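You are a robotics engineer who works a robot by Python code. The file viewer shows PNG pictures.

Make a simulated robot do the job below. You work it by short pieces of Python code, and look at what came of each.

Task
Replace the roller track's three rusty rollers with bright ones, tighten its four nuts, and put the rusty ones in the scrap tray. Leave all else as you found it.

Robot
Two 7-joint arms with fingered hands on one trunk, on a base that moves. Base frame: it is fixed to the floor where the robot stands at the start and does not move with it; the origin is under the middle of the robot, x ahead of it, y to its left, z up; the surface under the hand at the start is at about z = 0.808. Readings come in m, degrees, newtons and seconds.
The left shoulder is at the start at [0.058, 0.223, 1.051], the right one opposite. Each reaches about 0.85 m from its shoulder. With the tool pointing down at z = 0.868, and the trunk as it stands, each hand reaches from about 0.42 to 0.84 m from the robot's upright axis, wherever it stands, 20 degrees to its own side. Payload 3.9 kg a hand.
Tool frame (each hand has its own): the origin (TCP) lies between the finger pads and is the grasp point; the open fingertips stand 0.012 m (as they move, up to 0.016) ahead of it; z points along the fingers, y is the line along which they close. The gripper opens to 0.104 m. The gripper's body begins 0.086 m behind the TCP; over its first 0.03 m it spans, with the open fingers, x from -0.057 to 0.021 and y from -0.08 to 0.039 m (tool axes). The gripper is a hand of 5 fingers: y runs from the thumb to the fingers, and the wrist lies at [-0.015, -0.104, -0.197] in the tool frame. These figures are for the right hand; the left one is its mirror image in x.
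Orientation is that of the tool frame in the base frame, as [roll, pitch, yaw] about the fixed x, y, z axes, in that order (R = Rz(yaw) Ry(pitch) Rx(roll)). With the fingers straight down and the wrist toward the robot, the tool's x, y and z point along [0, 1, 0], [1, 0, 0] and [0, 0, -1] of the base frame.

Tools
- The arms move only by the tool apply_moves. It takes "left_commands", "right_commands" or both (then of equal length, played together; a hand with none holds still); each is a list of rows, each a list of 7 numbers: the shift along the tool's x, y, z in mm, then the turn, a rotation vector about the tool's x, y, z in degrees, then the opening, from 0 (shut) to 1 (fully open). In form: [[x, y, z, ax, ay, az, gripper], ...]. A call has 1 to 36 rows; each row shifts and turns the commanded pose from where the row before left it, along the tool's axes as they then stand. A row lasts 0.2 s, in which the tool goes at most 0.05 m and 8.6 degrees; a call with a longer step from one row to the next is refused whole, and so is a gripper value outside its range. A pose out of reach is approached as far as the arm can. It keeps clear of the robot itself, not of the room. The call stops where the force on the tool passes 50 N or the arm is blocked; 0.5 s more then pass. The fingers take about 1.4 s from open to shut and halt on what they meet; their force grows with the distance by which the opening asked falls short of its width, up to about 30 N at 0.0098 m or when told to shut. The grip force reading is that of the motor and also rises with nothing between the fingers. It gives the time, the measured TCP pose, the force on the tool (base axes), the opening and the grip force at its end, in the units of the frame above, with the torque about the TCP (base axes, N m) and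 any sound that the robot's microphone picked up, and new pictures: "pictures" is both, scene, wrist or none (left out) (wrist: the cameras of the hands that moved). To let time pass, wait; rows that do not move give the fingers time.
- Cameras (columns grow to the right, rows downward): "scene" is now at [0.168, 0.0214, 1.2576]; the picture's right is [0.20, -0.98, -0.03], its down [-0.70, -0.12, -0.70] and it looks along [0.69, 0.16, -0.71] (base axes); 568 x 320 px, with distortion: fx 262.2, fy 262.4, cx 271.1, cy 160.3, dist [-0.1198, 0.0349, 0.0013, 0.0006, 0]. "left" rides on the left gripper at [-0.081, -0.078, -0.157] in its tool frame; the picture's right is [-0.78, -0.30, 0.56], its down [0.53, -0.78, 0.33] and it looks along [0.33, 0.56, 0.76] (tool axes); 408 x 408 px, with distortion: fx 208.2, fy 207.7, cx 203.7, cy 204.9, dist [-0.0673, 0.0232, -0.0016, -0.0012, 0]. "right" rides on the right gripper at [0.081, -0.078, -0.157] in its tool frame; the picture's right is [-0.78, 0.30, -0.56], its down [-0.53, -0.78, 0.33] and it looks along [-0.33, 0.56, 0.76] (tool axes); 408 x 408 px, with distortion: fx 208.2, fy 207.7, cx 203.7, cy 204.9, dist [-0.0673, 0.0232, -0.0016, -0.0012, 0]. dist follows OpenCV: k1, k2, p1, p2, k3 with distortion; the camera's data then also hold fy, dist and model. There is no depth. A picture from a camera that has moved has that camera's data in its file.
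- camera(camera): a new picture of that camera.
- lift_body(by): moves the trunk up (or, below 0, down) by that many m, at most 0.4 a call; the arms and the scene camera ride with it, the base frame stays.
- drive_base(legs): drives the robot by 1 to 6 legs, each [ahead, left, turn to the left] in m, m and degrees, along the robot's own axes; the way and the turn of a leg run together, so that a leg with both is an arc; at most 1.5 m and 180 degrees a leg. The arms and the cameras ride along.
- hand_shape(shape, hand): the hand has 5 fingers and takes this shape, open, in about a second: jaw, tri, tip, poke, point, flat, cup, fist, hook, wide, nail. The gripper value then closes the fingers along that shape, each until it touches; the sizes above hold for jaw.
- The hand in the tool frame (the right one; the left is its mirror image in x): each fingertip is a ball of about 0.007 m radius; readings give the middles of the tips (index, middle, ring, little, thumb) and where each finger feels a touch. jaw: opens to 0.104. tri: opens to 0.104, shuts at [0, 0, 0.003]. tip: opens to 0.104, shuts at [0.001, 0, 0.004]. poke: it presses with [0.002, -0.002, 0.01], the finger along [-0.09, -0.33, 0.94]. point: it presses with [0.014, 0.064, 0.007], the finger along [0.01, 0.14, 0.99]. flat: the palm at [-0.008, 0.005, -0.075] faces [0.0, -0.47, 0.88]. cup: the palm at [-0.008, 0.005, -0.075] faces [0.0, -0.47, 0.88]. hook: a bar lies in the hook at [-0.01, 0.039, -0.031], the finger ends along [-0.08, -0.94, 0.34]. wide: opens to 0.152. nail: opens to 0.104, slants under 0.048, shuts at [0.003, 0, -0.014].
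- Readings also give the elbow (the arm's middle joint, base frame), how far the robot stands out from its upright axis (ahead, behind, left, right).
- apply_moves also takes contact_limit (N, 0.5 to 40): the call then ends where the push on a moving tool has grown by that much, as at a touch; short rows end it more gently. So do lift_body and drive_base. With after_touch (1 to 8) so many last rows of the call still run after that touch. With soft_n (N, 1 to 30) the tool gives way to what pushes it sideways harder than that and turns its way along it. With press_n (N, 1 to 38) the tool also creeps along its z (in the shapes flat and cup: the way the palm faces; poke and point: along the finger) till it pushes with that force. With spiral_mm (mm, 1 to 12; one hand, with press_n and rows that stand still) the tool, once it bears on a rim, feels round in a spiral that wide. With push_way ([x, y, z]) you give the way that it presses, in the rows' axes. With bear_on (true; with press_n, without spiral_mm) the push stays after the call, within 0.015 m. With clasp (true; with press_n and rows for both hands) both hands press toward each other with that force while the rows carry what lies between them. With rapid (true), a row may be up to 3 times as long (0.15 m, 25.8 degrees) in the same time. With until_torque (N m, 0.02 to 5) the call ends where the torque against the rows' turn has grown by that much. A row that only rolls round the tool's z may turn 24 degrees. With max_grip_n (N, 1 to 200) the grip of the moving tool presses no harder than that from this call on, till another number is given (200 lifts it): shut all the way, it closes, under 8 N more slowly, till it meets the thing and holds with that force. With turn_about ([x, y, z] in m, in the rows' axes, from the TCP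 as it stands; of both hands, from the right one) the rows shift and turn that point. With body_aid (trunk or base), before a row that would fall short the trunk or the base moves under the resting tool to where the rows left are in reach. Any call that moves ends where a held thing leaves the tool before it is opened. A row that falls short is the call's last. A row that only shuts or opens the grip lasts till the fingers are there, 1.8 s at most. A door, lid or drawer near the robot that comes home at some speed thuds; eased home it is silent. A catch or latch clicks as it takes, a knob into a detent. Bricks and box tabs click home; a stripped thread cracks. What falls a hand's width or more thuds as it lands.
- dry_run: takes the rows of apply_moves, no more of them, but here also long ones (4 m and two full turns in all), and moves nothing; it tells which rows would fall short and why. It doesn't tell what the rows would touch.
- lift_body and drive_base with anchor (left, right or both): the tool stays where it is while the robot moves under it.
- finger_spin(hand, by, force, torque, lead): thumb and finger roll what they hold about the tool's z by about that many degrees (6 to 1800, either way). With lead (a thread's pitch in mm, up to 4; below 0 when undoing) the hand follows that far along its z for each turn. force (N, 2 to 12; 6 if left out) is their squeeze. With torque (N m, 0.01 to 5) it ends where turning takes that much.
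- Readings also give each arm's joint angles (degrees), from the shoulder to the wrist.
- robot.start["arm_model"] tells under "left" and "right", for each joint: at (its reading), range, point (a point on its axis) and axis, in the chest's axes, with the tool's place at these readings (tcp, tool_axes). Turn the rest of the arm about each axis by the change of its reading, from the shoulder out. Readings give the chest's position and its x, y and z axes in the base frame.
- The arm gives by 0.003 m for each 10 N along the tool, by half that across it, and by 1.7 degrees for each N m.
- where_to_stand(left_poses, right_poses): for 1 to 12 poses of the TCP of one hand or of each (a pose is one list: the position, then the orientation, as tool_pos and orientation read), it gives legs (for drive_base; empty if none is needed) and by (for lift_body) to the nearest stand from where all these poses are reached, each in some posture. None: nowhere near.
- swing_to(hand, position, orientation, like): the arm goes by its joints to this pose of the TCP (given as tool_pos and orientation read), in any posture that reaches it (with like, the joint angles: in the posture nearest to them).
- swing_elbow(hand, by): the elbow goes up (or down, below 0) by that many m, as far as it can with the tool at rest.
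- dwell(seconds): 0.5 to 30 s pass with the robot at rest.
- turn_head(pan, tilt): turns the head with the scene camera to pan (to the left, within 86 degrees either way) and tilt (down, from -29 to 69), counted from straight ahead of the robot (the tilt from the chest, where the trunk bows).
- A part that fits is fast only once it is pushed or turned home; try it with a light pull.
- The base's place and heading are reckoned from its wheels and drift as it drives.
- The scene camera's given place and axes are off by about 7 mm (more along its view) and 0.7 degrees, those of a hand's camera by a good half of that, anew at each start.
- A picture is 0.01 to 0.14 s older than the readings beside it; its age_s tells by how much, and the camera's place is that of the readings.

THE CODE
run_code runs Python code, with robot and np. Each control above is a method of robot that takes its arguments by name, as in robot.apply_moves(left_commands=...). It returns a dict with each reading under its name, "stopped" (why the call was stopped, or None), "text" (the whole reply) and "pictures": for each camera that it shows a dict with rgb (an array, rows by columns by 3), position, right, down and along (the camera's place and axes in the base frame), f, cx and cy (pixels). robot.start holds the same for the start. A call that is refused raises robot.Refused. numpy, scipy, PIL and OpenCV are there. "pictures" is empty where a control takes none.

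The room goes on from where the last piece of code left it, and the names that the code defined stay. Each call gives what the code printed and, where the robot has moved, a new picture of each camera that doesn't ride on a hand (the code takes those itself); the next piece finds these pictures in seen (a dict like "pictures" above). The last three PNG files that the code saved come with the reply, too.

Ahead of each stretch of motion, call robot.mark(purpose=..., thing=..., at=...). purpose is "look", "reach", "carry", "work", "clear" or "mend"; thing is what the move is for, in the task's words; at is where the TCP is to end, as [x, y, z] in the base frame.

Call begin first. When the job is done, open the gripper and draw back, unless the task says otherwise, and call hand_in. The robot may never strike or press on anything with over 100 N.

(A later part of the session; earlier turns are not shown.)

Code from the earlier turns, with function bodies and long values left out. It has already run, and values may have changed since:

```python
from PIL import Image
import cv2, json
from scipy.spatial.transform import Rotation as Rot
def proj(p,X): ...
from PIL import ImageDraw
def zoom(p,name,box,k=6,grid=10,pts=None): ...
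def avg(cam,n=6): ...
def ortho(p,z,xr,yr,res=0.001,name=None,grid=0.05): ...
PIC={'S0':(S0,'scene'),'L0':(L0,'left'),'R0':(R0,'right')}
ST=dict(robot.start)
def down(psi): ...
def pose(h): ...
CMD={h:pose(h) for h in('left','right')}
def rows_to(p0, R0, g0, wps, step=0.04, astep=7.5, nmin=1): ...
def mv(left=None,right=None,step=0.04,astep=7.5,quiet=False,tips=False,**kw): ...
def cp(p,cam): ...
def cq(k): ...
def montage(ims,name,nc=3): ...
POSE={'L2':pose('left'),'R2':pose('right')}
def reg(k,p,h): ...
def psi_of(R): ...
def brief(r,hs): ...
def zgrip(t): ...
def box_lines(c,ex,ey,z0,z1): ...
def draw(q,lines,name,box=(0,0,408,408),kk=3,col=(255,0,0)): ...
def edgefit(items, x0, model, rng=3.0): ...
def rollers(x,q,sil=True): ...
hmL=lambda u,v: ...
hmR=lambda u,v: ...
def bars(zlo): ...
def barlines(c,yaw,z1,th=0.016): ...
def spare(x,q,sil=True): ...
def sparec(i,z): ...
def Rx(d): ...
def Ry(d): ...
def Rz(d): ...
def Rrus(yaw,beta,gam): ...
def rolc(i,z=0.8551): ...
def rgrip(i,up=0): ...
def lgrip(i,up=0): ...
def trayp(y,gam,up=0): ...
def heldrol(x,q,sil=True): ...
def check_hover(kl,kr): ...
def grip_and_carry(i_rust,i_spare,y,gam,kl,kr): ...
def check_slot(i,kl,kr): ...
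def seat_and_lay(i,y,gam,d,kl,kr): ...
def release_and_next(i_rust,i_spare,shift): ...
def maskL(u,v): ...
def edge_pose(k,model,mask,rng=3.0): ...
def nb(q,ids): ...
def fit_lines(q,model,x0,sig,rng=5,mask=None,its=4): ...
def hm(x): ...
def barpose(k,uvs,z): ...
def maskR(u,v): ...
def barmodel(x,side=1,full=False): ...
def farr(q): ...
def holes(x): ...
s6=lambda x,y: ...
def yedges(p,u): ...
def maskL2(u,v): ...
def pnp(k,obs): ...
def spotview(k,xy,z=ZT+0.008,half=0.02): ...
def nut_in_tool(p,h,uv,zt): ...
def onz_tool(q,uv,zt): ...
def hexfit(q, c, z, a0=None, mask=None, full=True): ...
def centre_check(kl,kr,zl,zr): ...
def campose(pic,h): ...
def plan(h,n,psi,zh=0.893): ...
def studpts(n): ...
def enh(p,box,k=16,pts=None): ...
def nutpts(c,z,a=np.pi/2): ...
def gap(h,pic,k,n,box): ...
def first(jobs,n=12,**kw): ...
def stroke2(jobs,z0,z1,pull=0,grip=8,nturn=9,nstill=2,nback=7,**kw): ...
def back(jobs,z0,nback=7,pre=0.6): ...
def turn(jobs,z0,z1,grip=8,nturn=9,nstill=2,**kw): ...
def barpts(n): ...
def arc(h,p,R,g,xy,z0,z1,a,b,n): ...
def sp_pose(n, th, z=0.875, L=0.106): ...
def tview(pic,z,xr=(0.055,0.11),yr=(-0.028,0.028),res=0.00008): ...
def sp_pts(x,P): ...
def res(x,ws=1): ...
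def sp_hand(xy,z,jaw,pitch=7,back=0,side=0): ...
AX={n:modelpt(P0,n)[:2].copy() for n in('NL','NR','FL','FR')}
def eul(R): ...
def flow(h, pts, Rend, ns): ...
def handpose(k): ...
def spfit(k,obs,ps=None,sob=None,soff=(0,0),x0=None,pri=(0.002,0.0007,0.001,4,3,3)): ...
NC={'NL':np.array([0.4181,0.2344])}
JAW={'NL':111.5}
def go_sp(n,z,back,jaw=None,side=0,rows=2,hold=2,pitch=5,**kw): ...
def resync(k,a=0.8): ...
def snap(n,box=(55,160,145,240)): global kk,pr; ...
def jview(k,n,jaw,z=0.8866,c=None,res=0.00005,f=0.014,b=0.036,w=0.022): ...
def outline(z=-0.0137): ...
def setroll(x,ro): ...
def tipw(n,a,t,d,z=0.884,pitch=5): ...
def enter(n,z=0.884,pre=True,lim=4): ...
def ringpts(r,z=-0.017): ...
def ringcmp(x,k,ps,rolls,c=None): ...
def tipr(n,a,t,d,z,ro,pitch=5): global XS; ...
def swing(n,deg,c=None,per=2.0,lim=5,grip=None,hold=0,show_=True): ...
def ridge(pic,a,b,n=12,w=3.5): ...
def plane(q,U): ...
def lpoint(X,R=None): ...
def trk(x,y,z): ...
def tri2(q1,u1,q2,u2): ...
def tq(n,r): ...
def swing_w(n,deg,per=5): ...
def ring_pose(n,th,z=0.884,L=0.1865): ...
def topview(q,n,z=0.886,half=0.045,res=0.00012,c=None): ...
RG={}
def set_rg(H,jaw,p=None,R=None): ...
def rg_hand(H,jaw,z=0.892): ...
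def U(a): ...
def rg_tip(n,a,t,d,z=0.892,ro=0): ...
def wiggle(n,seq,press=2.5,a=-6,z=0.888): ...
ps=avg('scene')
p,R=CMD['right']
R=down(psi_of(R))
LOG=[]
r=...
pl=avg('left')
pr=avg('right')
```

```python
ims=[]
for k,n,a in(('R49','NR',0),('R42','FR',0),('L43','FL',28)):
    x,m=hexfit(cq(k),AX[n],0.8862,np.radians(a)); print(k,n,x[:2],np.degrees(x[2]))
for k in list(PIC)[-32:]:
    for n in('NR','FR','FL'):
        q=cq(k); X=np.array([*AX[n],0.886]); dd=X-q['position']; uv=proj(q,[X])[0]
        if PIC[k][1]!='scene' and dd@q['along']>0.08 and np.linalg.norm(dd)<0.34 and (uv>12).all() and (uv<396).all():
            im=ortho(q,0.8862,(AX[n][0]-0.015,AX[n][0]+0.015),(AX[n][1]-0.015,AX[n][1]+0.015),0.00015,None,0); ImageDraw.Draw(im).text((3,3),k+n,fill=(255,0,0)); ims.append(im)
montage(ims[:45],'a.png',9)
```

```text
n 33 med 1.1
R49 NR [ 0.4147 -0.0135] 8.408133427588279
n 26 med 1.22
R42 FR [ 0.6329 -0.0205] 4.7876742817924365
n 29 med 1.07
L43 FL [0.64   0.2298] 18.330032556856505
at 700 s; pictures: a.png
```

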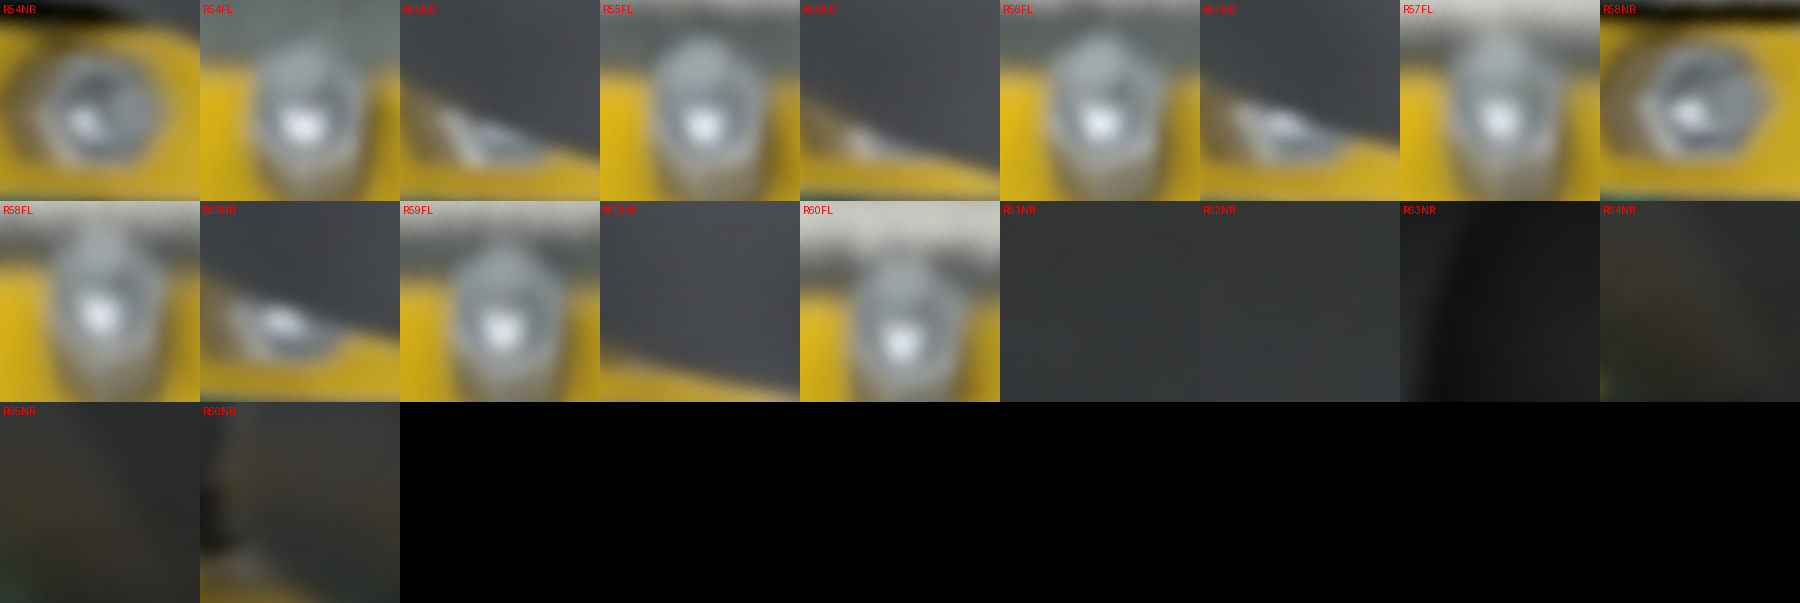

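```python
def rgn(n,th,b=0,z=0.89): return rg_hand(AX[n]-b*U(th+15),th+15,z)
p0,R0=CMD['right']
base=[(*rg_hand((0.42,0.21),90,0.892),0),(*rg_hand((0.425,0.2),150,0.892),0)]
for name,seq in(('NR195',[(*rg_hand((0.43,0.1),200),0)]+[(*rgn('NR',t),0) for t in(195,170,145,120,100,90,80,70)]),
                ('NR135',[(*rgn('NR',t),0) for t in(135,110,90,75,60,45,30)]),
                ('FR133',[(*rgn('NR',90),0),(*rgn('FR',100),0)]+[(*rgn('FR',133,0.022),0)]+[(*rgn('FR',t),0) for t in(133,120,100,80,60,40,25)]),
                ('FL',[(*rgn('FR',60),0),(*rgn('FL',70),0),(*rgn('FL',108,0.022),0)]+[(*rgn('FL',t),0) for t in(103,80,60,50,45,40)])):
    w=base+seq; rows=rows_to(p0,R0,0,[(a,b,c,1) for a,b,c in w],10,400)
    print(name,len(rows),robot.dry_run(right_commands=[[float(v) for v in x] for x in rows])['text'].split('\n')[0])
```

```text
NR195 11 right hand would fall short: row 10, 11 (row 10: joint 4 at its end (1 is at the shoulder); short by 0.012 m and 3.0 degrees; the last pose is in reach with the trunk moved by 0.1 m; with body_aid the robot looks for a place from which the rows are in reach)
NR135 9 right hand would fall short: row 6, 7, 8, 9 (row 6: joint 4 at its end (1 is at the shoulder); short by 0.027 m and 8.0 degrees; the last pose is in reach with the trunk moved by 0.05 m; with body_aid the robot looks for a place from which the rows are in reach)
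FR133 12 right hand would fall short: row 5, 6 (row 5: the arm is stretched; short by 0.023 m and 7.0 degrees; another posture of the arm reaches the last pose; with body_aid the robot looks for a place from which the rows are in reach)
FL 11 every row is in reach
at 700 s; pictures: scene
```

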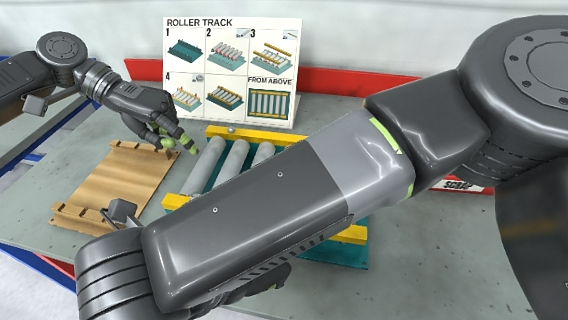

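```python
ps=avg('scene'); pl=avg('left'); pr=avg('right')
Image.fromarray(ps['rgb']).resize((1704,960),Image.BICUBIC).save('s.png')
montage([Image.fromarray(pl['rgb']).resize((900,900),Image.BICUBIC),Image.fromarray(pr['rgb']).resize((900,900),Image.BICUBIC)],'h.png',2)
print(pose('right')[0],eul(pose('right')[1]),CMD['right'][0],pose('left')[0])
```

```text
[0.3027 0.0909 0.8915] [179.2, 0.1000000000000065, 55.40000000000001] [0.2992 0.0951 0.8917] [0.4757 0.2874 0.9601]
at 700 s; pictures: s.png, h.png
```

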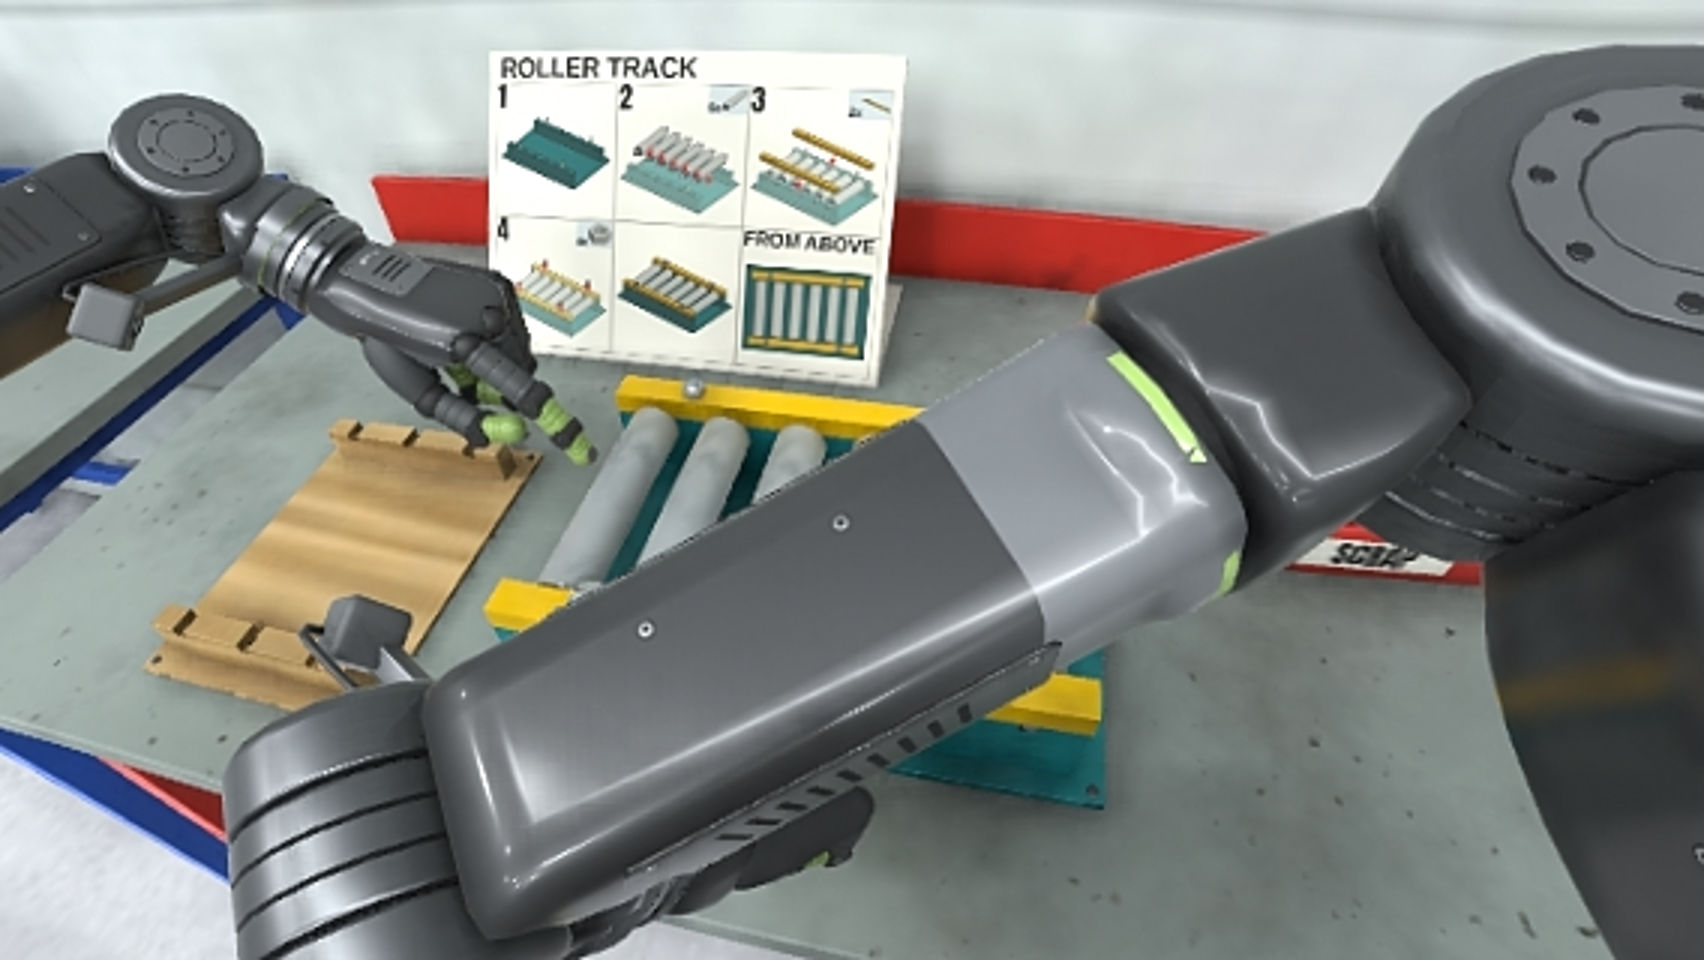

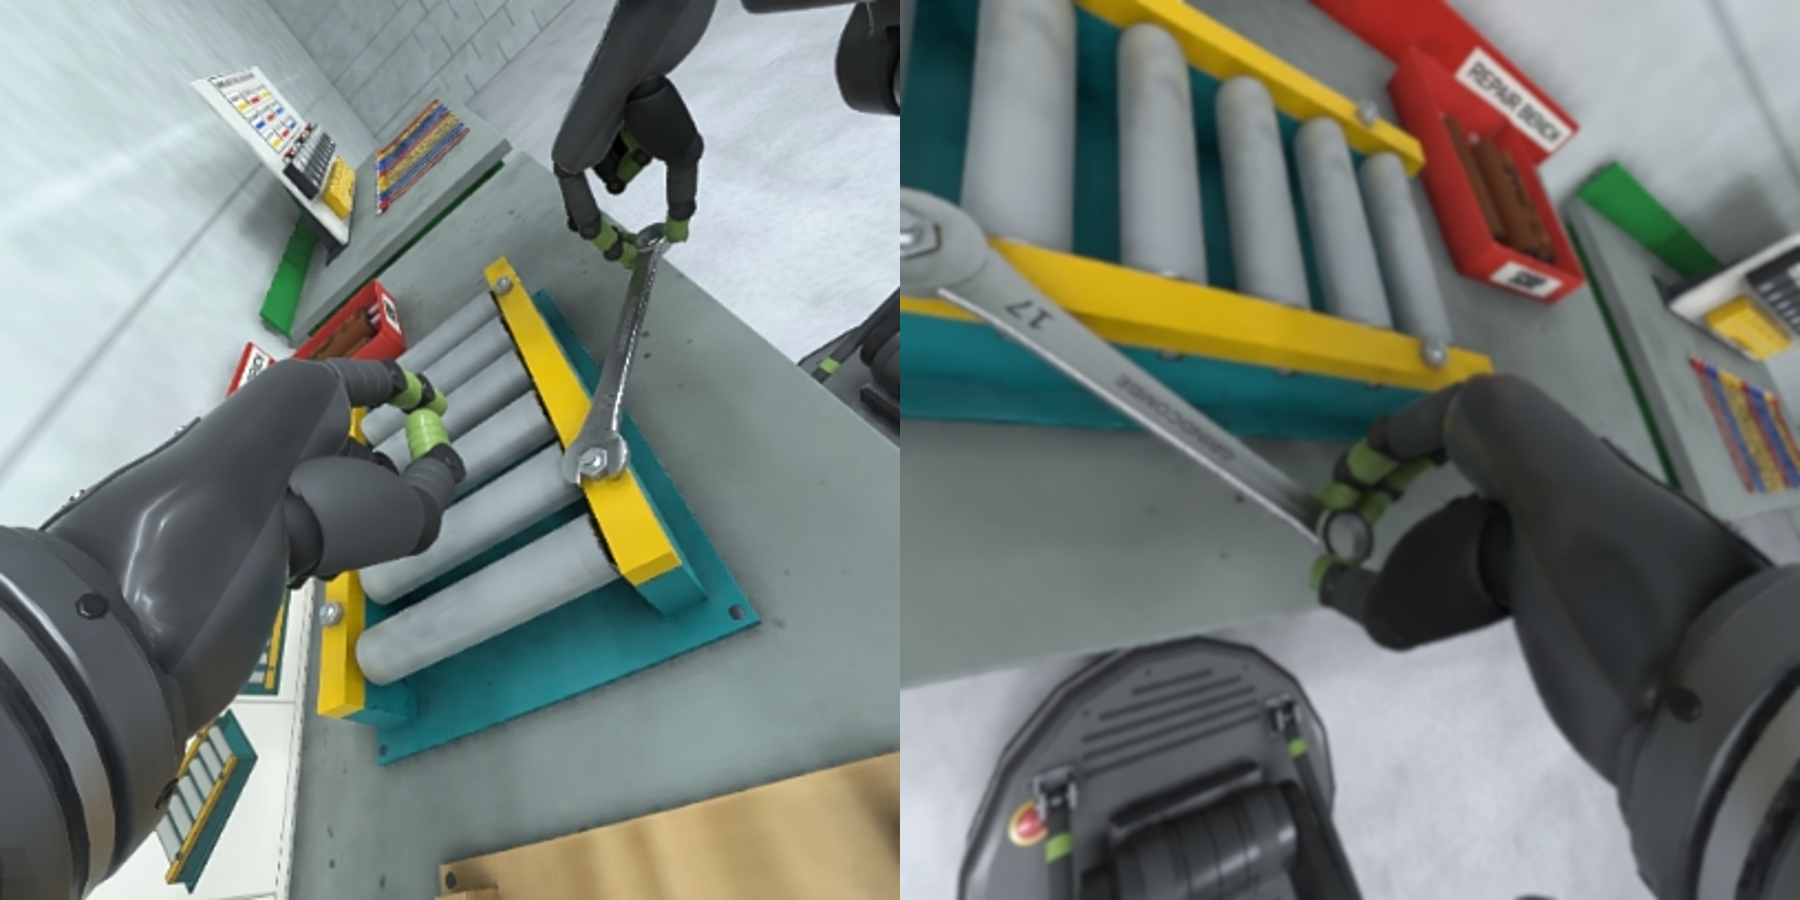

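```python
robot.mark(purpose='clear',thing='spanner off the near-left nut',at=[0.297,0.064,0.892])
r=swing('NL',-3.0,lim=None,hold=2,per=1.5)
print(tq('NL',r))
p,R=pose('right'); print(p,psi_of(R))
reg('R67',avg('right'),'right'); reg('L60',avg('left'),'left')
montage([topview(cq('L60'),'NL',half=0.04),topview(cq('R67'),'NL',half=0.04)],'a.png',2)
```

```text
t 701 
  r pos [0.3072, 0.0876, 0.8916] F [2.93, -2.44, -0.62] T [0.0, -0.03, -0.05] w 0.0160 gf 19.7 touch [[0.0089, 0.0121, 0.004], [-0.0075, 0.0119, 0.0036], [0.0001, -0.0124, 0.0037]]
F [ 2.4 -1.5 -1.4] torque on nut 0.47 handle dir 52.7
(0.6568657086156295, 52.688702760182444, array([ 2.93, -2.44, -0.62]))
[0.3072 0.0876 0.8916] -31.600698142688568
at 701 s; pictures: scene, a.png
```

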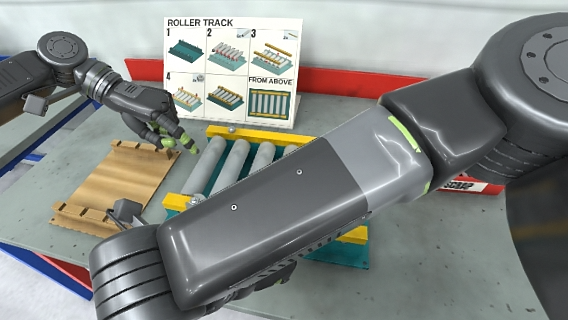

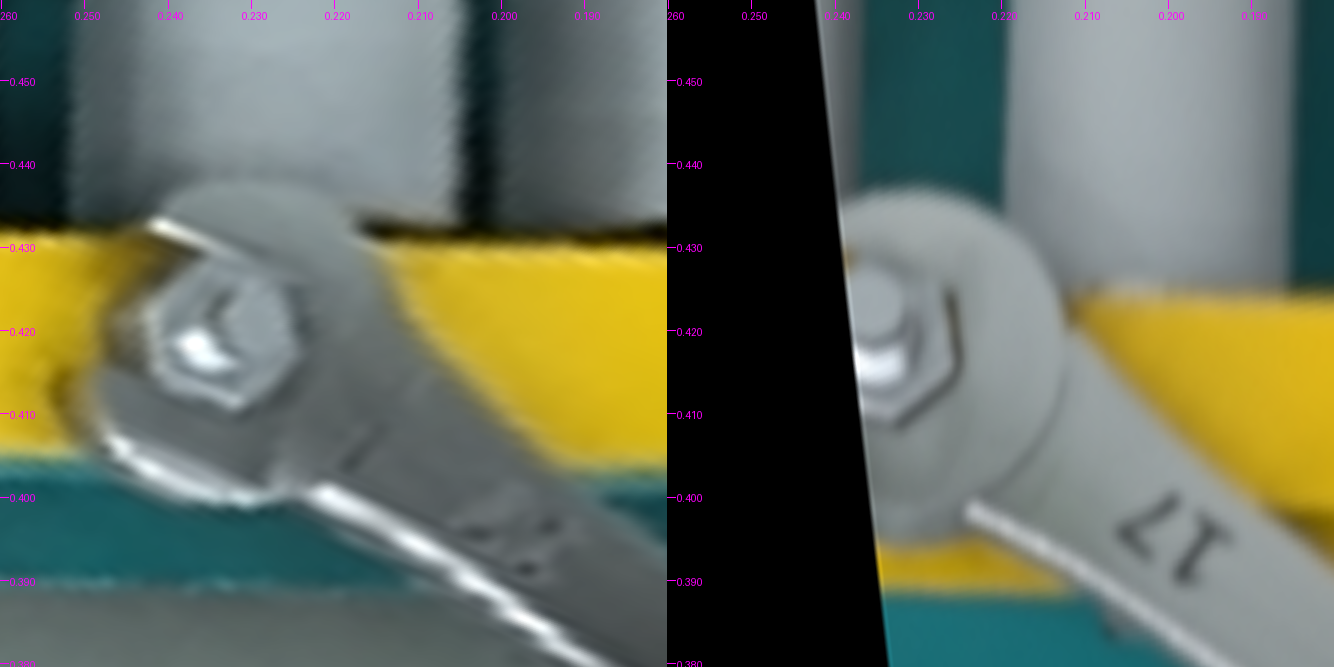

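```python
w=swing_w('NL',-1.4,per=1.5)
p,R=w[-1][0],w[-1][1]
th=np.degrees(np.arctan2(*(NC['NL']-p[:2])[::-1])); print(th, psi_of(R))
p2=p+np.array([*(-0.022*U(th+15)),0])
r=mv(right=w+[(p2,None,None,5)],contact_limit=6,quiet=True); brief(r,('right',))
reg('R68',avg('right'),'right'); reg('L61',avg('left'),'left')
montage([topview(cq('L61'),'NL',half=0.04),topview(cq('R68'),'NL',half=0.04)],'a.png',2)
p,R=pose('right'); print('head pred',p+R@RG['HT'], psi_of(R)+105+RG['d'])
```

```text
53.69500416621179 -30.699650932909062
t 702 
  r pos [0.3008, 0.0652, 0.8903] F None T [0.04, -0.02, -0.01] w 0.0157 gf 20.1 touch [[0.0069, 0.0106, 0.0037], [-0.0088, 0.0132, 0.004], [-0.0004, -0.0114, 0.003]]
head pred [0.4076 0.2138 0.8907] 69.19930185731143
at 703 s; pictures: scene, a.png
```

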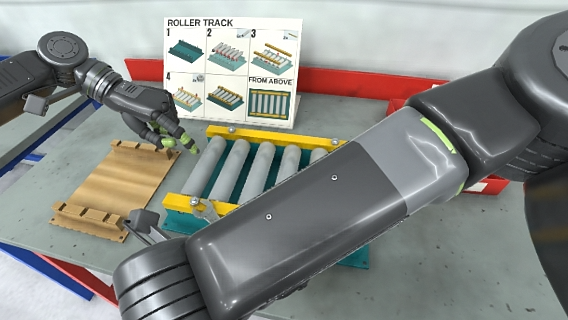

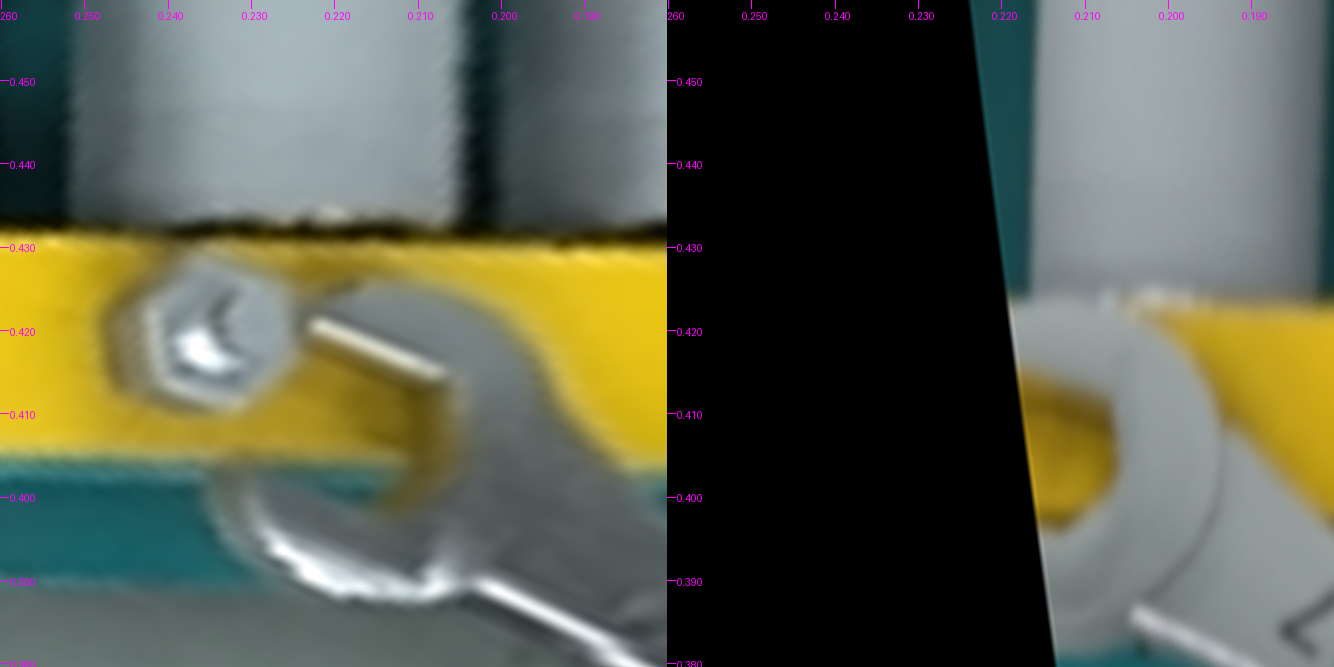

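```python
print([ (k,v) for k,v in ST.items() if 'tip' in k or 'joint' in k or 'elbow' in k])
def sp_pose(H,th,dz=0,ro=0,z=0.8905):
    # hand pose for head centre H, handle direction th; ring raised by dz (hand pitches with it); ro>0 raises the index side
    p,R=rg_hand(H,th+15,z); h=np.array([H[0],H[1],0.882])
    if ro:
        Q=Rot.from_rotvec(-np.radians(ro)*np.array([*U(th),0])).as_matrix(); c=p+R@[0,0,0.0035]; p=c+Q@(p-c); R=Q@R
    if dz:
        Q=Rot.from_rotvec(np.arcsin(dz/0.186)*np.array([*U(th+90),0])).as_matrix(); p=h+Q@(p-h); R=Q@R
    return p,R
print(sp_pose((0.418,0.185),80,0.016)[0])
path=[((0.417,0.192),62,0.006,3),((0.418,0.185),80,0.017,3),((0.418,0.175),100,0.017,3),((0.418,0.155),120,0.009,3),((0.418,0.125),142,0.002,4),((0.418,0.09),165,0.002,4),((0.420,0.06),185,0.002,3),((0.426,0.035),196,0.002,3)]
from scipy.interpolate import PchipInterpolator
def sp_path(start,path):
    # smooth rows through key frames (H,th,dz[,ro],n)
    K=[[*start]]; T=[0]
    for k in path:
        ro=k[3] if len(k)==5 else 0
        K.append([k[0][0],k[0][1],k[1],k[2],ro]); T.append(T[-1]+k[-1])
    f=PchipInterpolator(T,np.array(K,float))
    return [(*sp_pose(f(t)[:2],f(t)[2],f(t)[3],f(t)[4]),None,1) for t in range(1,T[-1]+1)]
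def sp_now():
    p,R=pose('right'); H=p+R@RG['HT']; return [H[0],H[1],(psi_of(R)+105+RG['d']-15)%360,0,0]
print(sp_now())
w=sp_path(sp_now(),path)
rows=rows_to(*CMD['right'],0,w,0.048,8.5); print(len(w),len(rows))
print(robot.dry_run(right_commands=rows)['text'])
```

```text
[('left_fingertips', [[-0.0136, 0.0625, 0.0002], [0.01, -0.0074, -0.0572], [0.0248, -0.0092, -0.062], [0.0371, -0.0099, -0.0666], [-0.0166, 0.0312, -0.0277]]), ('left_joint angles', [122.0, 66.8, -107.8, 86.7, 148.1, -77.4, -75.3]), ('left_elbow', [0.1957, 0.5144, 1.1054]), ('right_fingertips', [[0.0087, 0.0136, 0.0038], [-0.0102, 0.0158, 0.0034], [-0.0246, -0.0044, -0.0657], [-0.0367, -0.0059, -0.0704], [0.001, -0.0174, 0.0034]]), ('right_joint angles', [122.4, -10.3, -94.7, 118.3, 91.0, -106.1, 155.6]), ('right_elbow', [0.3507, -0.1467, 1.1776]), ("left joints allow a turn about the tool's z of", [100.0, -240.0]), ("right joints allow a turn about the tool's z of", [20.0, -310.0])]
[0.3867 0.0061 0.9062]
[np.float64(0.4076466329576557), np.float64(0.2137916072212973), np.float64(54.199301857311426), 0, 0]
26 26
every row is in reach
right fingertips at the last pose, as now bent (base frame): [[0.588, 0.097, 0.888], [0.604, 0.106, 0.889], [0.625, 0.092, 0.959], [0.637, 0.095, 0.964], [0.607, 0.071, 0.89]]
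at 703 s; pictures: scene
```

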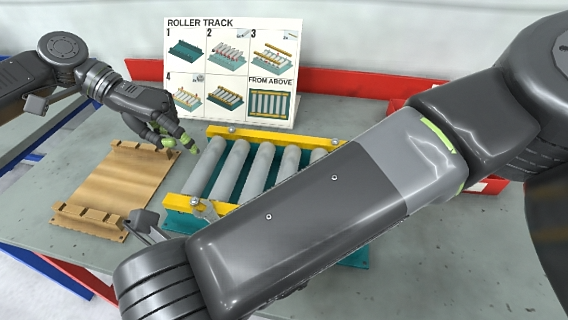

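```python
robot.mark(purpose='carry',thing='spanner to the near-right nut',at=[0.603,0.085,0.892])
r=mv(right=w+[(w[-1][0],None,None,2)],step=0.048,astep=8.5,quiet=True); brief(r,('right',))
reg('R69',avg('right'),'right'); reg('L62',avg('left'),'left'); ps=avg('scene')
def hview(k,z=0.8856,res=0.0001,f=0.03,b=0.05,w=0.04):
    p,R=POSE[k]; H=(p+R@RG['HT'])[:2]; jaw=psi_of(R)+105+RG['d']
    q=cq(k); u=U(jaw); v=U(jaw+90)
    S,T=np.meshgrid(np.arange(f,-b,-res),np.arange(w,-w,-res),indexing='ij'); P=np.concatenate([H+S[...,None]*u+T[...,None]*v,np.full(S.shape+(1,),z)],-1)
    uv=proj(q,P.reshape(-1,3)).reshape(S.shape+(2,)).astype(np.float32)
    im=Image.fromarray(cv2.remap(q['rgb'],uv[...,0],uv[...,1],cv2.INTER_CUBIC)); d=ImageDraw.Draw(im)
    for t in(-0.0085,0,0.0085):
        for s in np.arange(0,im.height,24): d.line([((w-t)/res,s),((w-t)/res,s+4)],fill=(255,0,0))
    for s in np.arange(f-0.005,-b,-0.005): d.text((2,(f-s)/res-5),'%d'%round(s*1000),fill=(255,0,255))
    d.line([(w/res-10,f/res),(w/res+10,f/res)],fill=(255,0,0))
    print(k,'H',H.round(4),'jaw %.1f'%jaw)
    return im
montage([hview('R68'),hview('R69')],'a.png',2)
montage([Image.fromarray(PIC['R69'][0]['rgb']).resize((900,900),Image.BICUBIC),Image.fromarray(ps['rgb']).resize((1065,600),Image.BICUBIC).crop((165,0,1065,600))],'h.png',2)
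```

```text
t 708 
  r pos [0.6024, 0.0856, 0.8926] F [0.08, -0.13, -0.55] T [-0.01, -0.04, -0.06] w 0.0172 gf 19.9 touch [[0.0078, 0.0117, 0.0048], [-0.0092, 0.0108, 0.003], [0.0001, -0.0121, 0.003]]
R68 H [0.4076 0.2138] jaw 69.2
R69 H [0.4268 0.034 ] jaw 211.3
at 708 s; pictures: scene, a.png, h.png
```

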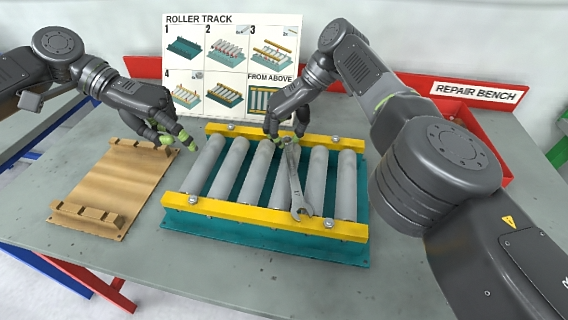

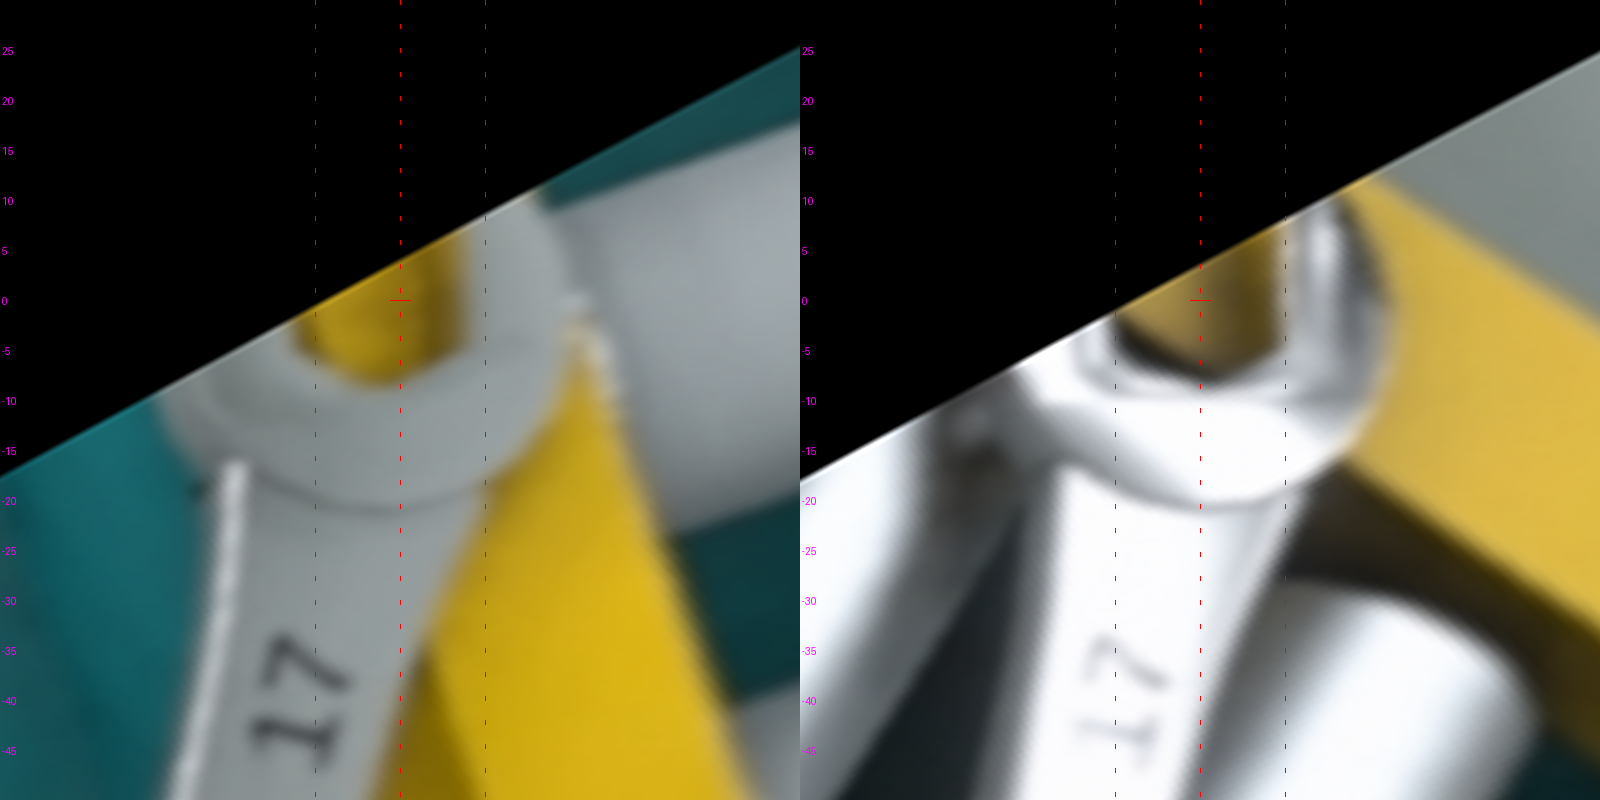

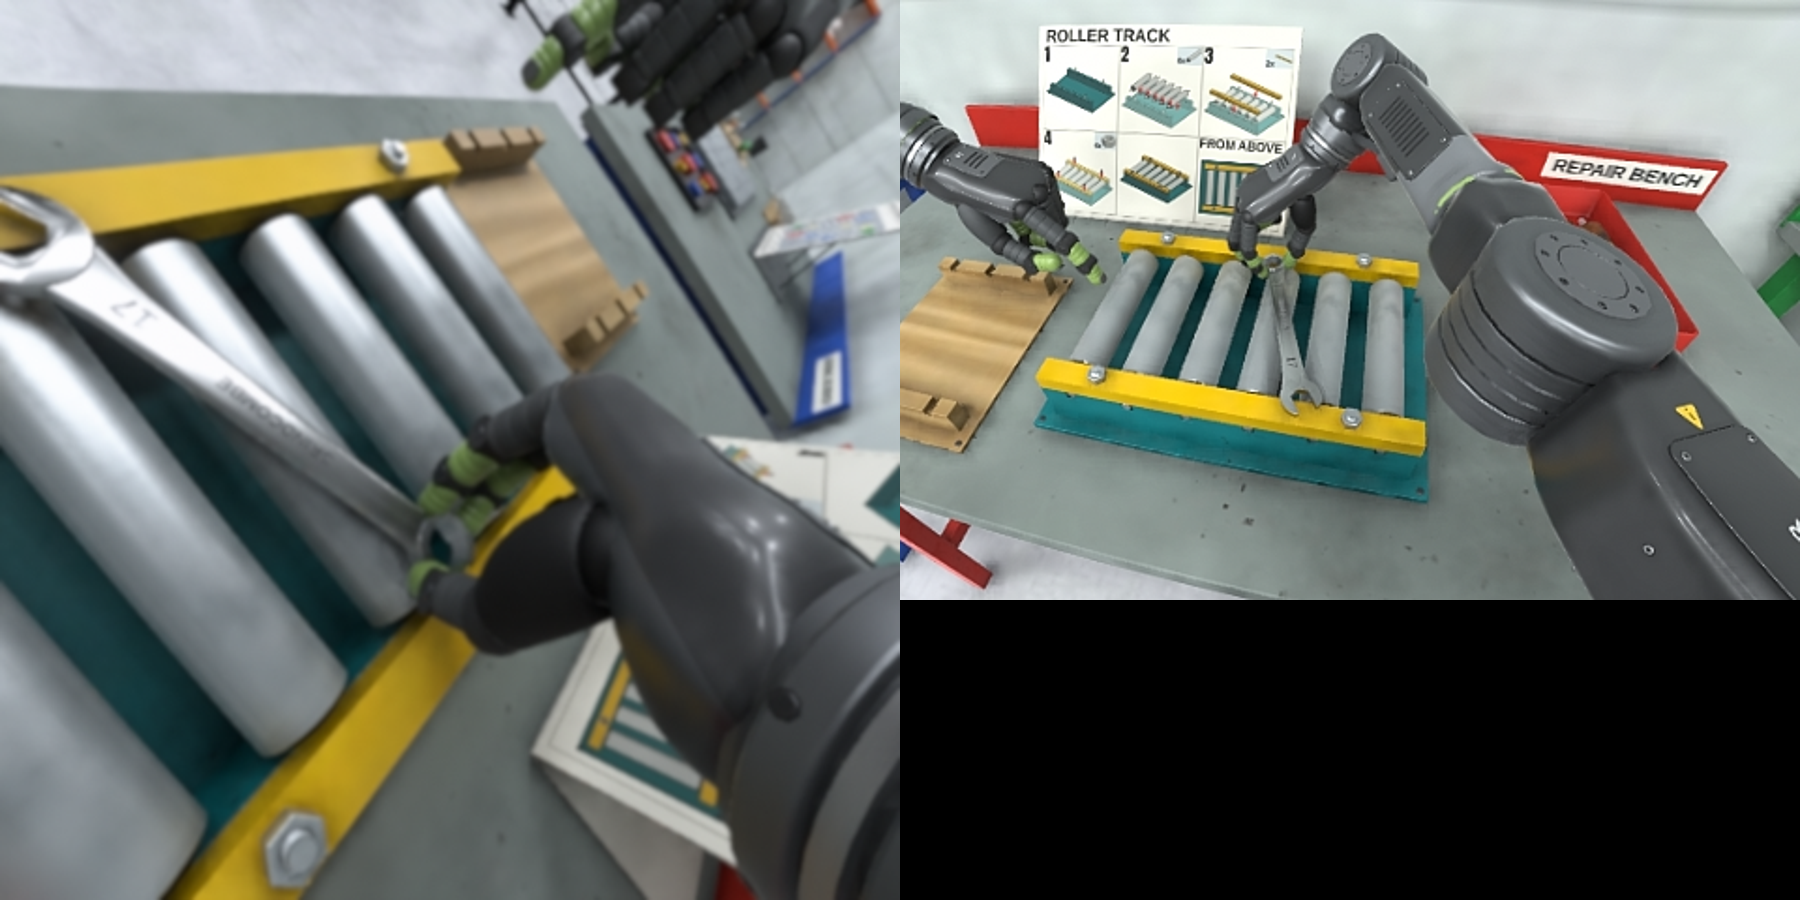

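```python
q=cq('R69'); qs=cp(avg('scene',12),'scene')
def nv(q,n,z=0.8865,half=0.016,res=0.00006): 
    c=AX[n]; return ortho(q,z,(c[0]-half,c[0]+half),(c[1]-half,c[1]+half),res,None,0.005)
for a0 in (80,90,100):
    x,m=hexfit(q,AX['FR'],0.8865,np.radians(a0-30)); print('FR',x[:2].round(4),(np.degrees(x[2])+30)%60)
for a0 in (80,90,100):
    x,m=hexfit(qs,AX['NR'],0.8865,np.radians(a0-30)); print('NR',x[:2].round(4),(np.degrees(x[2])+30)%60)
montage([nv(q,'FR'),nv(qs,'NR'),nv(qs,'NL')],'a.png',3)
ortho(qs,0.8856,(0.385,0.47),(-0.04,0.07),0.0001,'b.png',0.01)
```

```text
n 37 med 1.32
FR [ 0.6338 -0.0191] 24.2113096838344
n 32 med 1.19
FR [ 0.634  -0.0191] 27.84609321017888
n 35 med 1.23
FR [ 0.6339 -0.0191] 32.364209242183335
n 33 med 1.85
NR [ 0.414  -0.0122] 17.389828871692288
n 35 med 1.45
NR [ 0.4135 -0.0134] 30.06405339762786
n 34 med 1.24
NR [ 0.4137 -0.0133] 51.67144955096151
at 708 s; pictures: a.png, b.png
```

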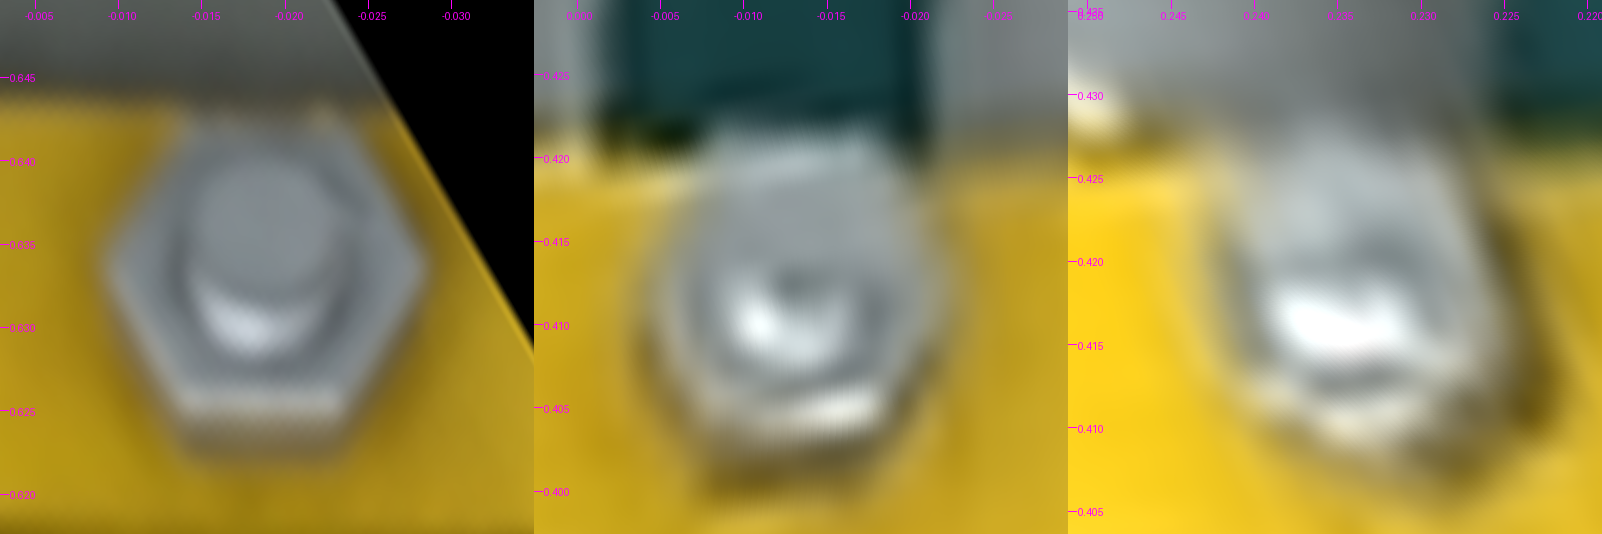

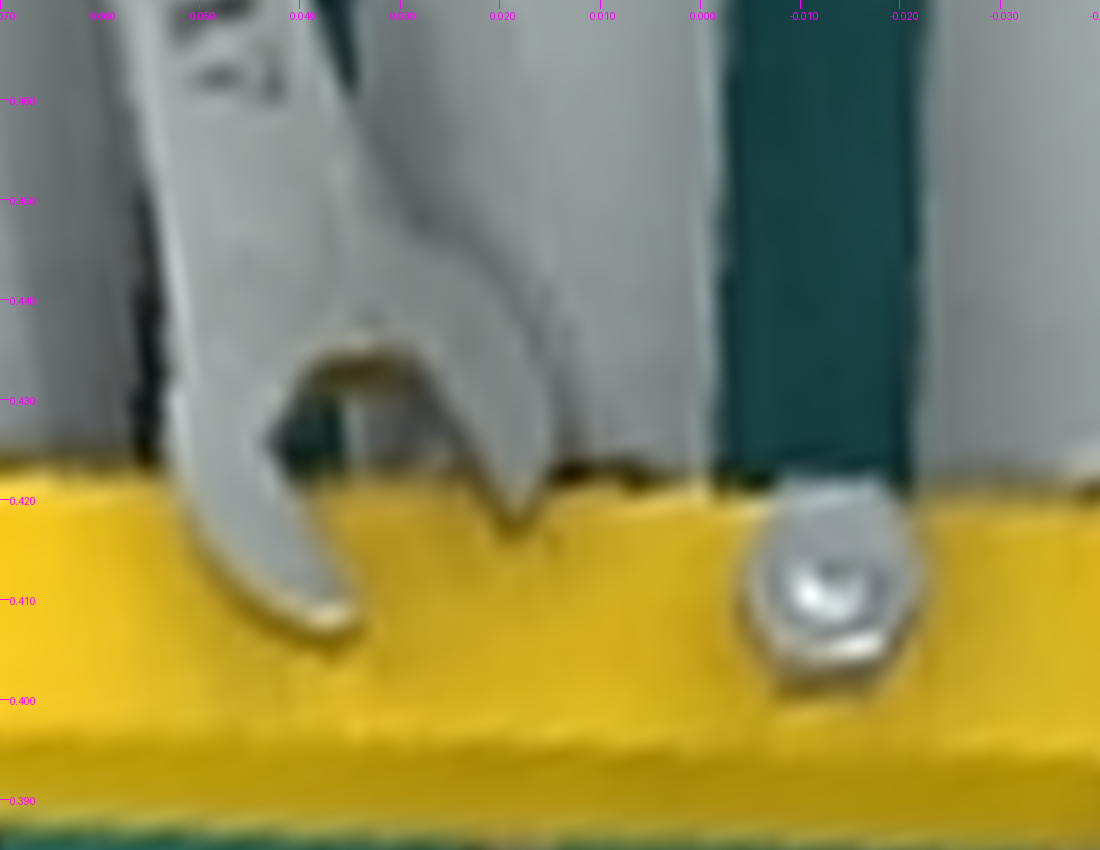

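```python
NC['NR']=AX['NR'].copy(); JAW['NR']=214
def tips(n):
    T=pose('right')[0]+pose('right')[1]@RG['HT']; jaw=psi_of(pose('right')[1])+105+RG['d']; e=T[:2]+0.0133*U(jaw)-NC[n]
    return (e@U(JAW[n])*1000).round(1),(e@U(JAW[n]+90)*1000).round(1),round((jaw-JAW[n]+180)%360-180,1)
robot.mark(purpose='carry',thing='spanner onto the near-right nut',at=[0.590,0.047,0.891])
w=[(*sp_pose((0.4355,0.020),198,0.001,-3),None,3),(*rg_tip('NR',-13,0,0,0.8905,-5),None,4)]
r=mv(right=w,quiet=True)
r=mv(right=[(*rg_tip('NR',-3,0,0,0.890,-5),None,3),(*rg_tip('NR',4,0,0,0.890,-2),None,2),(*rg_tip('NR',12.5,0,0,0.8905,0),None,2)],contact_limit=3.5,quiet=True); brief(r,('right',)); print(tips('NR'))
reg('R70',avg('right'),'right'); qs=cp(avg('scene',10),'scene')
montage([hview('R70'),ortho(qs,0.8856,(0.385,0.465),(-0.045,0.035),0.0001,None,0.01)],'a.png',2)
```

```text
t 711 
  r pos [0.5777, 0.0735, 0.8907] F None T [-0.02, -0.01, 0.0] w 0.0172 gf 19.9 touch [[0.0082, 0.0103, 0.0036], [-0.0087, 0.0106, 0.0032], [-0.0004, -0.0116, 0.0034]]
(np.float64(2.9), np.float64(-36.5), np.float64(-2.7))
R70 H [0.402  0.0221] jaw 211.3
at 711 s; pictures: scene, a.png
```

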